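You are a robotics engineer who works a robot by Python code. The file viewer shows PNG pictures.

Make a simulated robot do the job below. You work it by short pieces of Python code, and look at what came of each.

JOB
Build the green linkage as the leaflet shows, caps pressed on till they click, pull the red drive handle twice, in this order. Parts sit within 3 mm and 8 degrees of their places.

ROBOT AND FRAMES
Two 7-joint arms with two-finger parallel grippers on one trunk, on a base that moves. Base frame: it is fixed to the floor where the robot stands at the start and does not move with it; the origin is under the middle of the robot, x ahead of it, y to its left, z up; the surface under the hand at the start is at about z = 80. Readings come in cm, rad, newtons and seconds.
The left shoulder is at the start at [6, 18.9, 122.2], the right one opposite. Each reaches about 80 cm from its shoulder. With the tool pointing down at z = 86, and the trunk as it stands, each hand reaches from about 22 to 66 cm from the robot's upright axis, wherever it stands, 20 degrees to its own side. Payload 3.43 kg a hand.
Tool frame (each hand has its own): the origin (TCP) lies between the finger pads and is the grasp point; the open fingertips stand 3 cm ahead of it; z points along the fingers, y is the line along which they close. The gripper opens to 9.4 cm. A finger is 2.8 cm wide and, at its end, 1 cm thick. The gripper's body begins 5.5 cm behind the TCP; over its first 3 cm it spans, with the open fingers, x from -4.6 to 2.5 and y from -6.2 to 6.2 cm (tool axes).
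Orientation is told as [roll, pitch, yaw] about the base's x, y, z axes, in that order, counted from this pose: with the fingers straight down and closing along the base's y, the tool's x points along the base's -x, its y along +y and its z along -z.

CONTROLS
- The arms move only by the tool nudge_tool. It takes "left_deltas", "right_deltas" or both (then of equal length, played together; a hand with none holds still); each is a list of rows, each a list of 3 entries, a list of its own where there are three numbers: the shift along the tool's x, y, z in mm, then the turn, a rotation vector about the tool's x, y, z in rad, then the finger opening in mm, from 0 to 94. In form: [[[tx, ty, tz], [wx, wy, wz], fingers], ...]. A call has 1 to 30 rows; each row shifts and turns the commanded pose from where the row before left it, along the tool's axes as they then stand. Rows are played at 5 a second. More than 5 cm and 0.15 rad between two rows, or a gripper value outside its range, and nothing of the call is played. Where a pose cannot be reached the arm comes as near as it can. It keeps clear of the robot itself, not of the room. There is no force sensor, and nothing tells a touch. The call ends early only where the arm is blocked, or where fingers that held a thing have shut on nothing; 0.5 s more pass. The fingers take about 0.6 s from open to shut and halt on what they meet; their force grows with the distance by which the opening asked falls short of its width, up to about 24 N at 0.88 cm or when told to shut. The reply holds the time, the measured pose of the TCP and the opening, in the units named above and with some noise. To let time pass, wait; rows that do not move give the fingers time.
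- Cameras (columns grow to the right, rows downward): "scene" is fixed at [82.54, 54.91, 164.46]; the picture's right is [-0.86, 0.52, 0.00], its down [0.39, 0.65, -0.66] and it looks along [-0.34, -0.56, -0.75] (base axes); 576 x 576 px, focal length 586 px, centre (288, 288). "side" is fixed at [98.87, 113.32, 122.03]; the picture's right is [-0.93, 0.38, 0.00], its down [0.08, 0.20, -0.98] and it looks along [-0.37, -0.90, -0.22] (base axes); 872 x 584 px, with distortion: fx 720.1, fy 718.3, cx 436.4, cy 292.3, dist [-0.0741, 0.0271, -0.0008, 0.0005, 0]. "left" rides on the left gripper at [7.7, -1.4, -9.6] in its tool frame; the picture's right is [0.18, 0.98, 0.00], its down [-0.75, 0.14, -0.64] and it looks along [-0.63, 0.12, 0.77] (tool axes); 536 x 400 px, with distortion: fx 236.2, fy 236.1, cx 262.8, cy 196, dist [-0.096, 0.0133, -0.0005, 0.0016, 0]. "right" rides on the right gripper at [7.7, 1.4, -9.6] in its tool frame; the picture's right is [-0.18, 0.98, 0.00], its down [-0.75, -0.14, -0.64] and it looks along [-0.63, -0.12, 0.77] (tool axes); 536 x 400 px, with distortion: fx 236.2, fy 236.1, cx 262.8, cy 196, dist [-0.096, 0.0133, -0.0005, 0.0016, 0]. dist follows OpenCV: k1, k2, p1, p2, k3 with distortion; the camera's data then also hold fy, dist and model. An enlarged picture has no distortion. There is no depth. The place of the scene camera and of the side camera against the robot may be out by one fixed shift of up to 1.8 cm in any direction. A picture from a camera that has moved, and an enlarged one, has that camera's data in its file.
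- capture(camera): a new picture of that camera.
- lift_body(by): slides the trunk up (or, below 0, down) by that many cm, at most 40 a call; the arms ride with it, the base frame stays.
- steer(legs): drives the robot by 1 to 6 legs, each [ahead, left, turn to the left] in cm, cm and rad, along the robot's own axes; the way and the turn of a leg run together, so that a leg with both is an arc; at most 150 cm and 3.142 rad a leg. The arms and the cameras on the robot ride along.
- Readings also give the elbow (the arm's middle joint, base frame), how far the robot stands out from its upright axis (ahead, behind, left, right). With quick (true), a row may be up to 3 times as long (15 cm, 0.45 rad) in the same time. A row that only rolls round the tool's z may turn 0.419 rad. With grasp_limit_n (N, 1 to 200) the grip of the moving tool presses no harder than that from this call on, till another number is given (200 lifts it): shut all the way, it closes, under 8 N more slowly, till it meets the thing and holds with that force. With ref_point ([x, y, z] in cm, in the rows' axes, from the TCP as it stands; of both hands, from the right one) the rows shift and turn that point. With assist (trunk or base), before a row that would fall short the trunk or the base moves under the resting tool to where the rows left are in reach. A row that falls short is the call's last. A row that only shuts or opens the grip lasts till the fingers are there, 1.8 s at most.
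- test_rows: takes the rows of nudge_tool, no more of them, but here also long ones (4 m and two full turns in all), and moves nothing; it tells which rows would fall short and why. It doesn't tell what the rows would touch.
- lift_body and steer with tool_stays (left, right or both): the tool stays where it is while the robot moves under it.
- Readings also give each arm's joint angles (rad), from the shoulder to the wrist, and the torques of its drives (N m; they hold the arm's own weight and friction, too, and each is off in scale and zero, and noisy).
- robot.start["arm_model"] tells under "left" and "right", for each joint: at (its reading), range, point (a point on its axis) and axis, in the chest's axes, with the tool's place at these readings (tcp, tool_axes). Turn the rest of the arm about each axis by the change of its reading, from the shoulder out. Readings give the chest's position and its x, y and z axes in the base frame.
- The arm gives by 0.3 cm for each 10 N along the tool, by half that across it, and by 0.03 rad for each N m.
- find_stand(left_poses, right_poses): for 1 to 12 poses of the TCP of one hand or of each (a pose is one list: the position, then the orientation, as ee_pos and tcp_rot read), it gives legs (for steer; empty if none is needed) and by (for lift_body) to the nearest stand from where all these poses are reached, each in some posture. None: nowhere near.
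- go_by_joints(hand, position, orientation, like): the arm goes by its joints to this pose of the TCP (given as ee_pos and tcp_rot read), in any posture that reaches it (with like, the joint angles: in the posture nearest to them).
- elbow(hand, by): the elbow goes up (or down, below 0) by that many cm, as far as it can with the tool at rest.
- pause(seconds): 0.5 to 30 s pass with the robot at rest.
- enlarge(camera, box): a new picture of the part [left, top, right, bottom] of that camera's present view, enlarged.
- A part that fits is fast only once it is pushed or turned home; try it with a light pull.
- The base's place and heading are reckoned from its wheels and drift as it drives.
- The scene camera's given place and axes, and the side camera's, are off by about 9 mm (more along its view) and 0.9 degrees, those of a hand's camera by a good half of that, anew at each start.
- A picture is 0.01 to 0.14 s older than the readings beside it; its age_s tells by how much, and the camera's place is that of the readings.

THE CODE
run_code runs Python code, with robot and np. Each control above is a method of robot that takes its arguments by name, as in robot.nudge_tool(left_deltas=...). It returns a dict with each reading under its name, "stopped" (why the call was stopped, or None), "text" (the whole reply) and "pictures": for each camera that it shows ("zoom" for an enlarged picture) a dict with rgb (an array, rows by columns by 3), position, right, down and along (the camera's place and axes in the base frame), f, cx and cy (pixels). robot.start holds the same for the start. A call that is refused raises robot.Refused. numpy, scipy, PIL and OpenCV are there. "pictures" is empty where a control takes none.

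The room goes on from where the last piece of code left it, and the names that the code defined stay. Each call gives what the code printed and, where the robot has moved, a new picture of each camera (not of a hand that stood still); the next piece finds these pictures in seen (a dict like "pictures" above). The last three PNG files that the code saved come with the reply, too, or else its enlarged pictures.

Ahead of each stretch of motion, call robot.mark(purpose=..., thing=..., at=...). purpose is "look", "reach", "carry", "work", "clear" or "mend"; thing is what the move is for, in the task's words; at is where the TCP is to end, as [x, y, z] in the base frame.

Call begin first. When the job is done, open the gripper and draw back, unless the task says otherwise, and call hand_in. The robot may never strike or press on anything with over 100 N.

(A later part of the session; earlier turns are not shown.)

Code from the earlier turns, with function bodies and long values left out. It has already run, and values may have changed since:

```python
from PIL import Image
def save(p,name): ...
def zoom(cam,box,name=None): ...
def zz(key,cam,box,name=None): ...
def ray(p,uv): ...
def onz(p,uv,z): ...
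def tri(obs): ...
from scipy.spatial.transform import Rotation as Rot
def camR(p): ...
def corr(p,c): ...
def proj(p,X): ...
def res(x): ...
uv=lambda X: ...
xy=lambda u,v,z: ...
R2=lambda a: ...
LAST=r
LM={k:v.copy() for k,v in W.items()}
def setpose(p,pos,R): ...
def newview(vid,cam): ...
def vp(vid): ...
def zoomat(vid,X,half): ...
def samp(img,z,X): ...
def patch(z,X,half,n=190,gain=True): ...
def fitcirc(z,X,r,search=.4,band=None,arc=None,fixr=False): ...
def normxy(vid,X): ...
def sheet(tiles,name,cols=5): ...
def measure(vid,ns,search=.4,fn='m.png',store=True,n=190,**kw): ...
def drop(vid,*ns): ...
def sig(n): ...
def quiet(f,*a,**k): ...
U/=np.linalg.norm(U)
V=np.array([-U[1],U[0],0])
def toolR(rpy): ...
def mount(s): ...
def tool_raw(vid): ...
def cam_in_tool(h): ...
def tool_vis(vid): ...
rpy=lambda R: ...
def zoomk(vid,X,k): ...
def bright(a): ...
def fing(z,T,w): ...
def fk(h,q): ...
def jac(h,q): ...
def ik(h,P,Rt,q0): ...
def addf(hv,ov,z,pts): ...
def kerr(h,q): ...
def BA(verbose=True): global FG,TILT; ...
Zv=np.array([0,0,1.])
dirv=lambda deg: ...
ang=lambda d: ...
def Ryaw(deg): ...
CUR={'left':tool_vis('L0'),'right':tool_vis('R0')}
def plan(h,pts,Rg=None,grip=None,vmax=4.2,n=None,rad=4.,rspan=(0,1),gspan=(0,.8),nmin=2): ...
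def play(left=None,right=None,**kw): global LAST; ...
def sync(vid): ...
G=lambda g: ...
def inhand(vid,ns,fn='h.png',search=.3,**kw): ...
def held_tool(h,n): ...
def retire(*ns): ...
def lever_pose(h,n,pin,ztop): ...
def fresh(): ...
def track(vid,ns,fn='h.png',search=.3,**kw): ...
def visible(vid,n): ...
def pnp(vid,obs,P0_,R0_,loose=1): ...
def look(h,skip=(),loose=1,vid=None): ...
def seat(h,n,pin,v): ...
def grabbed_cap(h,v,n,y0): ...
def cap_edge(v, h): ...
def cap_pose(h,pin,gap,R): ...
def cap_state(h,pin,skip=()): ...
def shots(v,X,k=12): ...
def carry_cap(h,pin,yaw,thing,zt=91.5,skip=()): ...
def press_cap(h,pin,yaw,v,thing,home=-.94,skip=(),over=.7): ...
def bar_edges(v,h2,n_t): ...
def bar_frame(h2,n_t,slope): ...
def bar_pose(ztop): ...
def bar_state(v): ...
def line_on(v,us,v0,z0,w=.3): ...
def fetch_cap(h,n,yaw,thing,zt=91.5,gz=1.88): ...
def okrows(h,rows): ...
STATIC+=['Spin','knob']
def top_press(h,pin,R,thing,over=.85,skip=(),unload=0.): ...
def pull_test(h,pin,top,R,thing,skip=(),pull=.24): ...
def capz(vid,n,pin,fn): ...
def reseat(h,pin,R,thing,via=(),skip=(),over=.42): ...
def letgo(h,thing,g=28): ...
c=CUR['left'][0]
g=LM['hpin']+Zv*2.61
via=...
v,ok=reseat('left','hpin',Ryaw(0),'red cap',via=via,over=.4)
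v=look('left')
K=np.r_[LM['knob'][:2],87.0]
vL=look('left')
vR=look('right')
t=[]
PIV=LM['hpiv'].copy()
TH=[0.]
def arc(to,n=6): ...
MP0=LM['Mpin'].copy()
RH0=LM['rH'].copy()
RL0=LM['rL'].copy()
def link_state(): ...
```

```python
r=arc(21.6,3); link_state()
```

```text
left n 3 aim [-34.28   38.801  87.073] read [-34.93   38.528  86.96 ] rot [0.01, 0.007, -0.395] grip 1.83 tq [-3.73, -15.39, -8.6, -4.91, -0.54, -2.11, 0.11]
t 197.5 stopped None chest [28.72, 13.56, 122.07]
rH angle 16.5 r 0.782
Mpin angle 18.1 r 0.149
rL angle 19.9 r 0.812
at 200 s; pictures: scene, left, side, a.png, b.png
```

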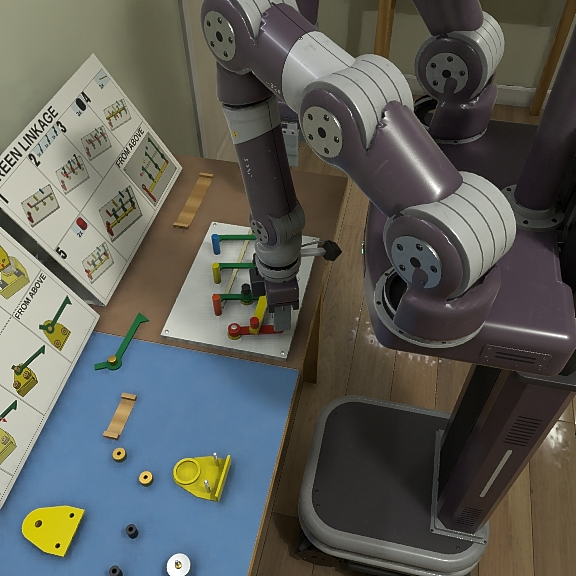

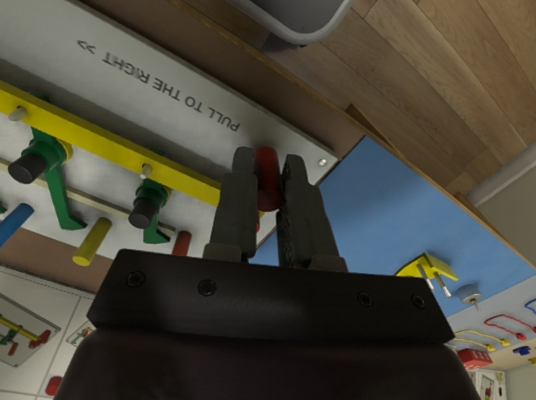

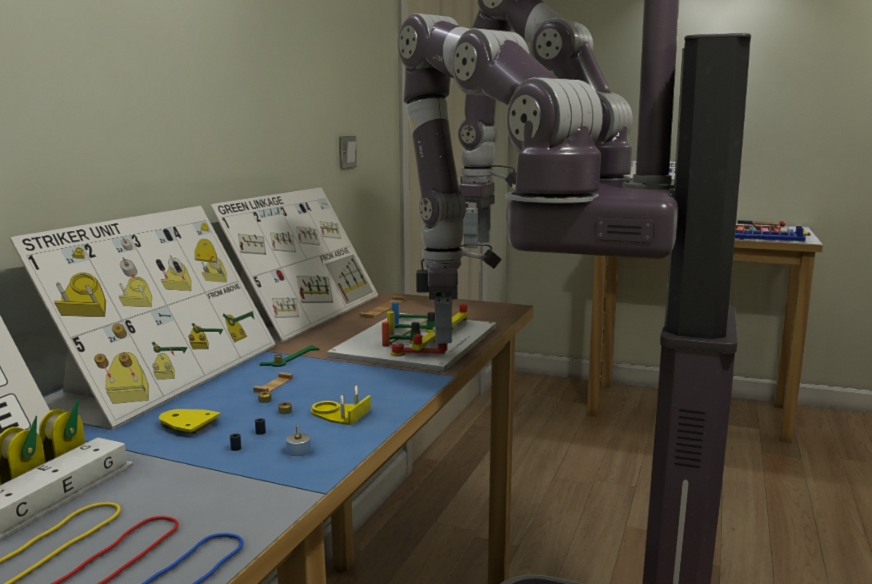

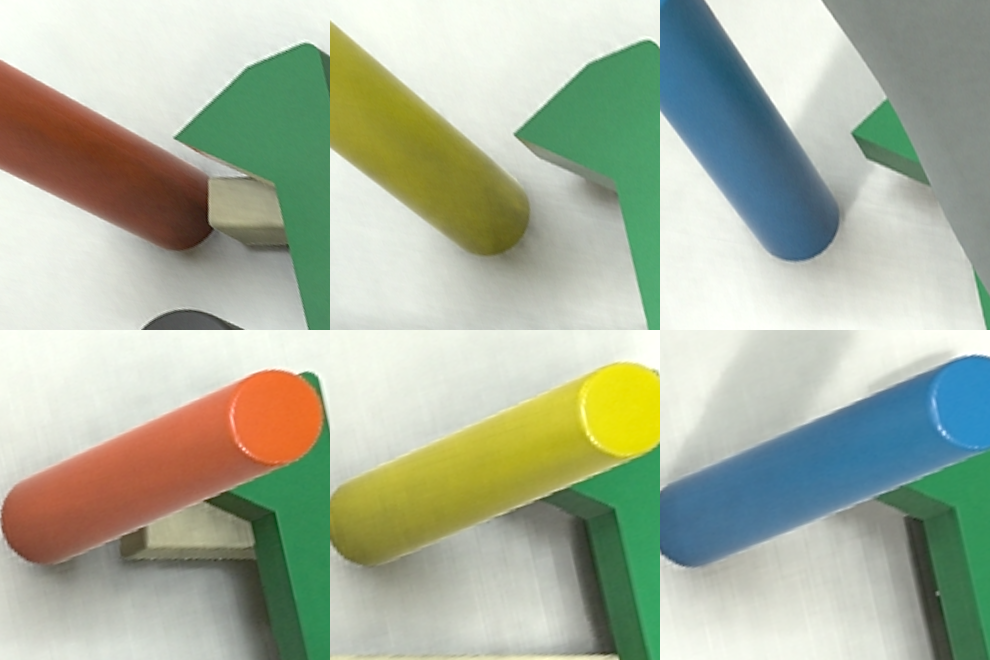

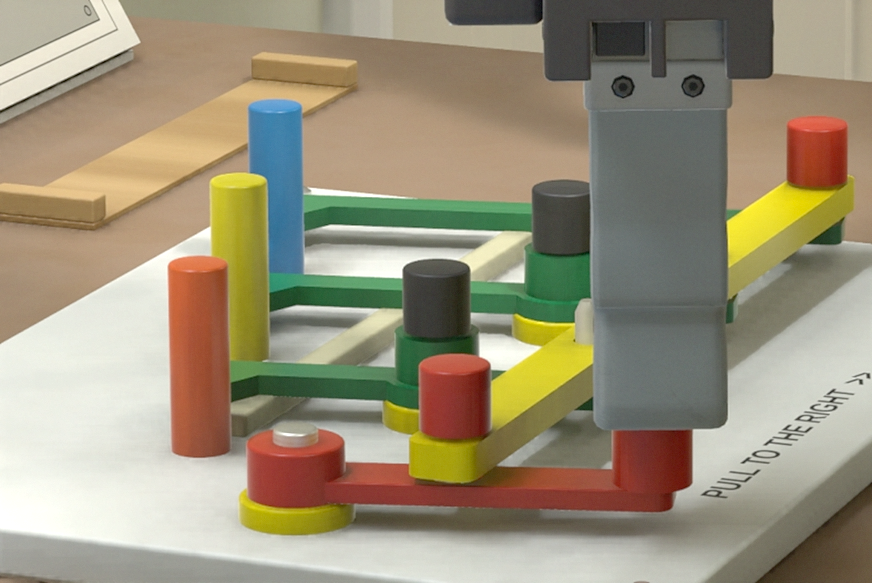

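```python
r=arc(0,7); link_state()
r=arc(17.0,7); link_state()
```

```text
left n 7 aim [-37.264  38.243  87.073] read [-37.284  38.09   87.01 ] rot [-0.001, 0.004, -0.775] grip 1.78 tq [-0.33, -12.75, -4.27, 0.88, 0.03, -0.18, 0.08]
t 203.5 stopped None chest [28.44, 13.32, 122.0]
rH angle 0.5 r 0.781
Mpin angle 2.5 r 0.169
rL angle 1.6 r 0.765
left n 7 aim [-34.894  38.588  87.073] read [-35.094  38.467  87.06 ] rot [0.003, 0.004, -0.475] grip 1.78 tq [-0.92, -13.17, -5.66, -0.81, -0.22, -0.65, 0.1]
t 205.1 stopped None chest [28.54, 13.4, 122.18]
rH angle 16.3 r 0.780
Mpin angle 13.6 r 0.169
rL angle 13.2 r 0.779
at 205 s; pictures: scene, left, side, a.png, b.png
```

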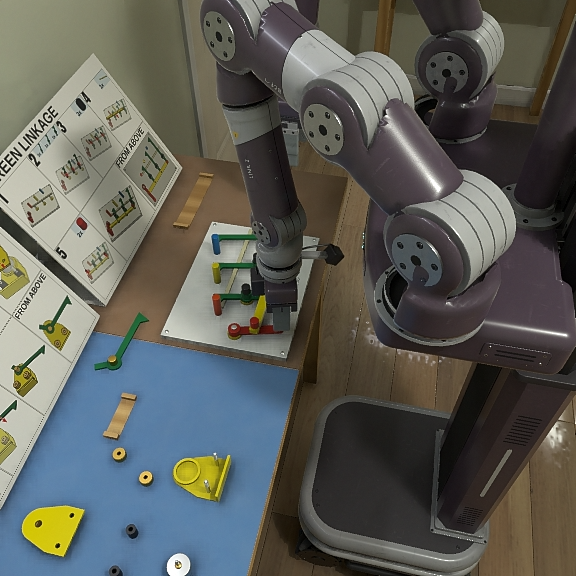

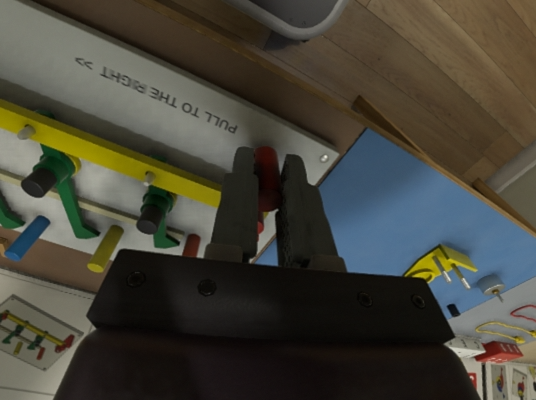

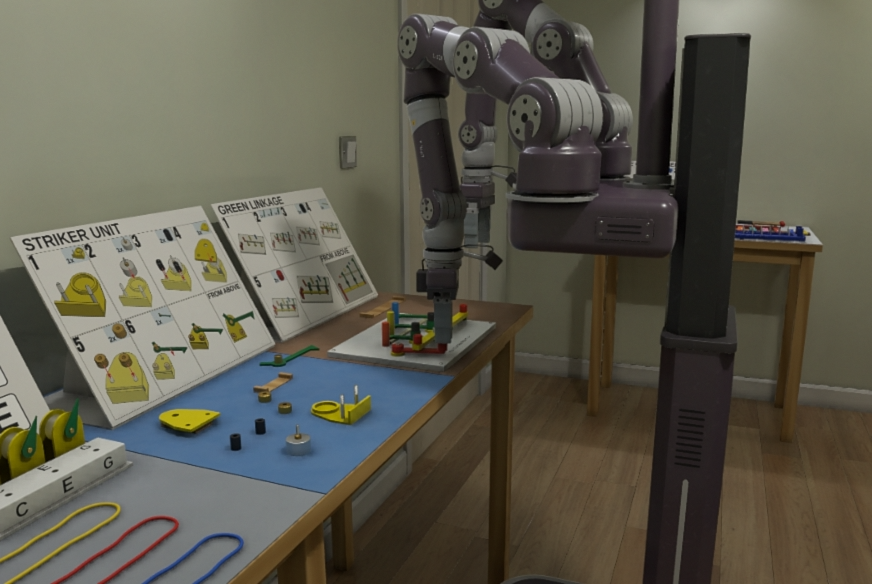

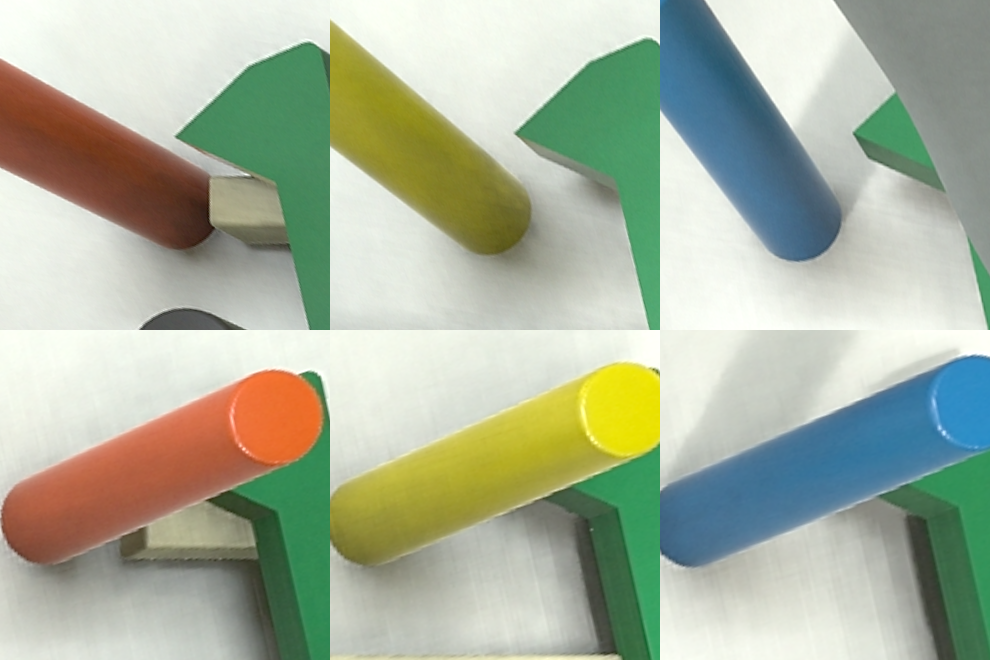

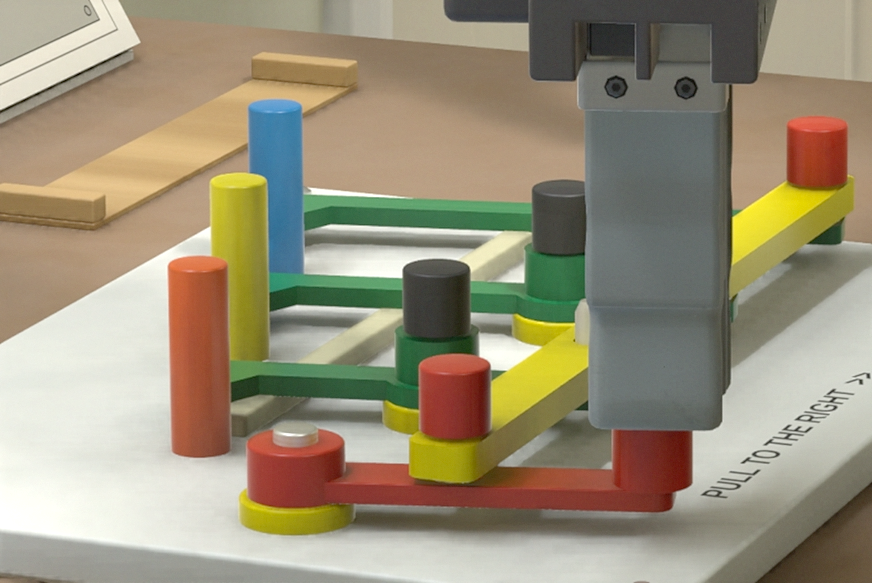

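```python
r=arc(-.4,7); assert not r['stopped']
c=CUR['left'][0]; P=xy(-43,42,100)
robot.mark(purpose='clear',thing='red drive handle',at=P.tolist())
play(G(40))
rows=None
for Pq in(P,xy(-42,40,99),xy(-40,39,98)):
    try: rows=okrows('left',plan('left',[np.r_[c[:2],94],Pq],Ryaw(0),80,rad=2.5,gspan=(.2,1))); break
    except RuntimeError as e: print(str(e)[:150])
robot.mark(purpose='clear',thing='red drive handle',at=Pq.tolist())
play(rows); TH[0]=1.
link_state()
vL=look('left'); vR=look('right'); fresh()
LM['Lpin'][:2]=quiet(measure,vR,['rL'],.2,'/tmp/x.jpg',store=False)['rL'][0][:2]
for vid in(vL,vR,'sd'):
    for n,p in(('k1','p1'),('k2','p2'),('k3','p3'),('rH','hpin'),('rL','Lpin')):
        if vid=='sd' or (visible(vid,n) and (vid,n)!=(vR,'rL')): capz(vid,n,p,'/tmp/x.jpg')
save(bright(zoomk('sd',LM['p1']-V*1.5+U*2,8)['rgb']),'b.png')
Image.fromarray(patch(zoomk('sc',LM['p1']+U*4,3.2),LM['p1']+U*4+V-Zv*2,17,800)).save('a.png')
```

```text
left n 7 aim [-37.321  38.243  87.073] read [-37.156  38.117  86.91 ] rot [0.001, 0.003, -0.777] grip 1.78 tq [0.63, -13.06, -5.09, 0.18, 0.19, -0.6, 0.08]
t 206.7 stopped None chest [28.5, 13.33, 122.19]
left n 1 aim [-37.321  38.243  87.073] read [-37.324  38.26   87.01 ] rot [0.001, 0.003, -0.777] grip 3.99 tq [-0.22, -11.03, -3.63, 1.4, 0.06, 0.18, 0.08]
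t 207.5 stopped None chest [28.59, 13.2, 122.0]
left n 6 aim [-43.  42. 100.] read [-42.957  41.998  99.97 ] rot [0.003, 0.001, -0.772] grip 8.0 tq [-0.2, -8.44, -4.61, -0.96, 0.1, 0.19, 0.1]
t 209.2 stopped None chest [28.54, 13.4, 121.81]
rH angle 0.5 r 0.783
Mpin angle 2.6 r 0.170
rL angle 1.7 r 0.766
L121 {'blue': 0.005, 'yel': 0.008, 'hpiv': 0.011, 'nut2': 0.002, 'scC': 0.009, 'scD': 0.024, 'k2': 0.005} miss []
  vis [-42.991  41.989  99.954] vis-aim [ 0.009 -0.011 -0.046] rot [ 0.001  0.003 -0.001] vis-prior [-0.023 -0.001  0.129]
R122 {'blue': 0.006, 'yel': 0.005, 'scA': 0.016, 'k2': 0.015, 'k3': 0.004} miss []
  vis [-3.033 42.985 99.054] vis-aim [-0.033 -0.015  0.054] rot [-0.004 -0.001  0.   ] vis-prior [-0.022 -0.066 -0.094]
L121 k1 top above pin 0.541 side off 0.011 r 0.788
L121 k2 top above pin 0.537 side off 0.005 r 0.789
L121 rH top above pin 0.548 side off 0.023 r 0.767
R122 k2 top above pin 0.543 side off 0.010 r 0.783
R122 k3 top above pin 0.534 side off 0.000 r 0.782
sd k1 top above pin 0.554 side off 0.003 r 0.799
sd k2 top above pin 0.539 side off 0.025 r 0.847
sd k3 top above pin 0.543 side off 0.007 r 0.851
sd rH top above pin 0.575 side off 0.001 r 0.822
sd rL top above pin 0.578 side off 0.025 r 0.838
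at 209 s; pictures: scene, left, side, b.png, a.png
```

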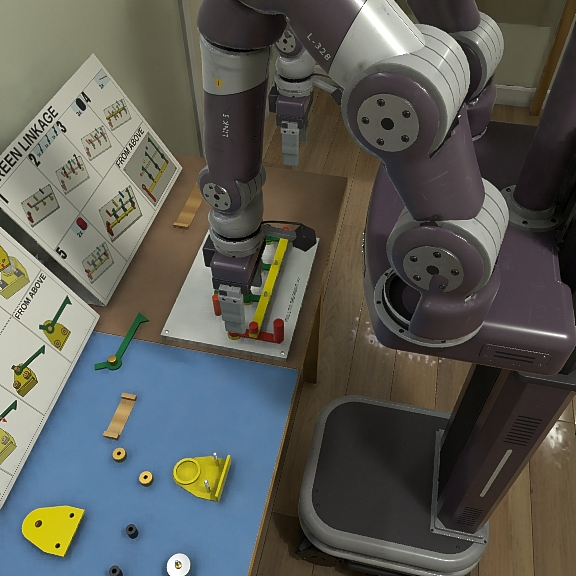

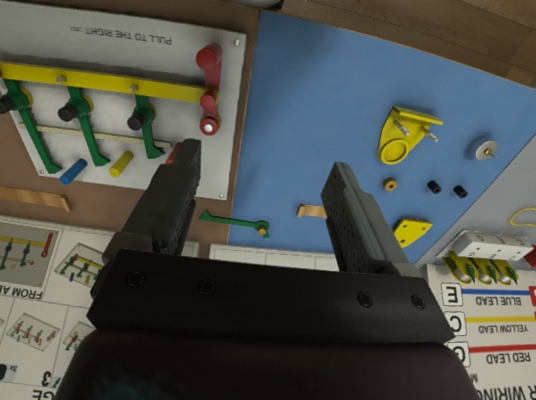

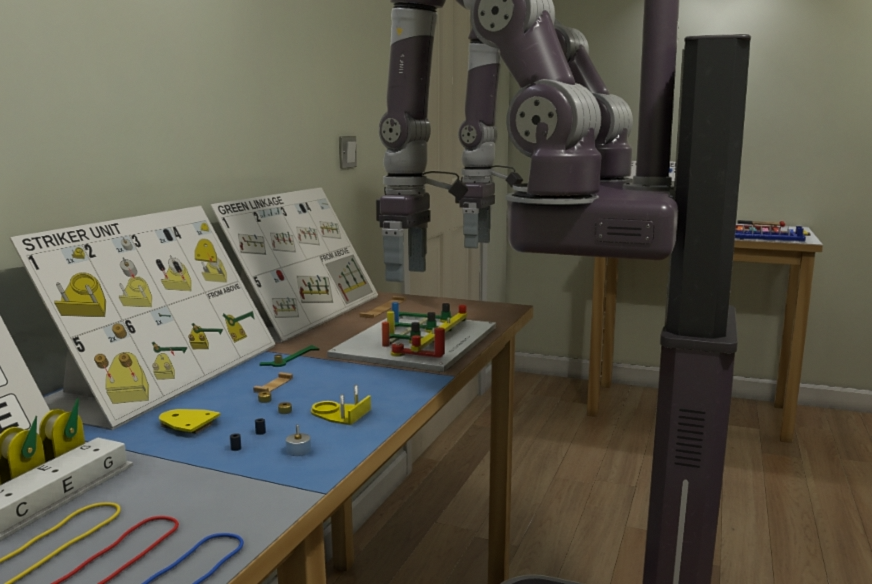

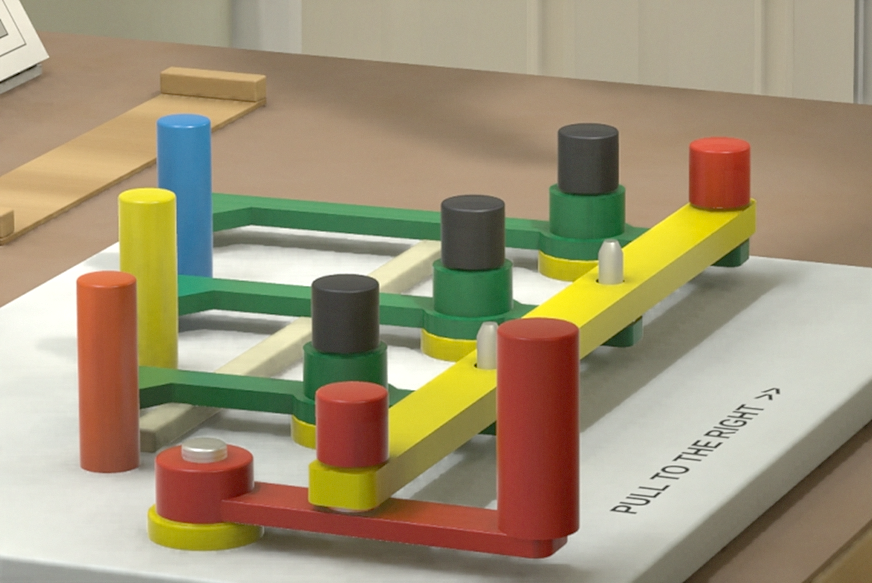

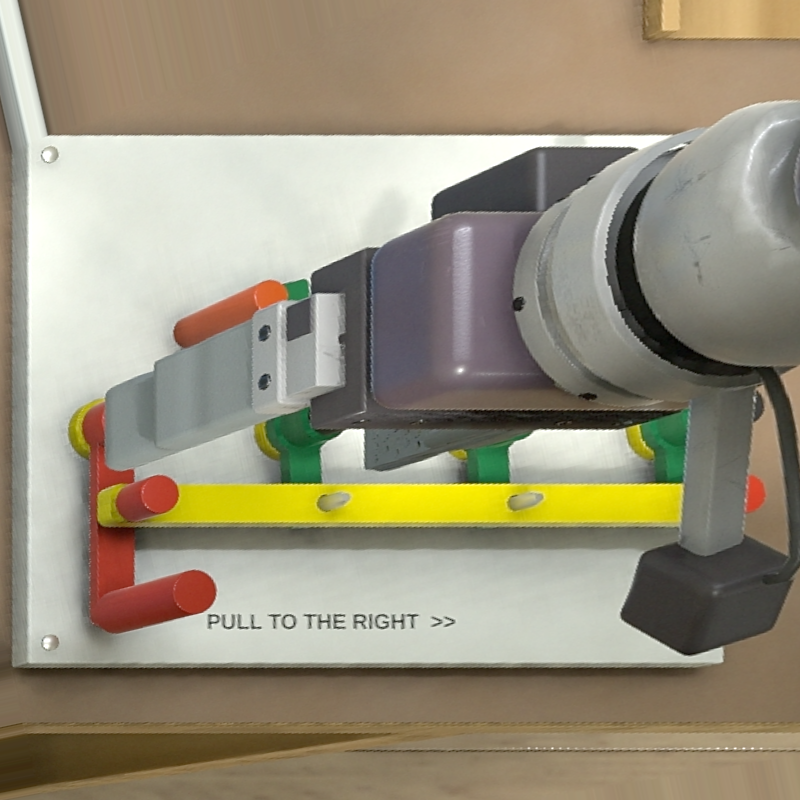

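Request:
hand_in()

```text
Handed in.
```

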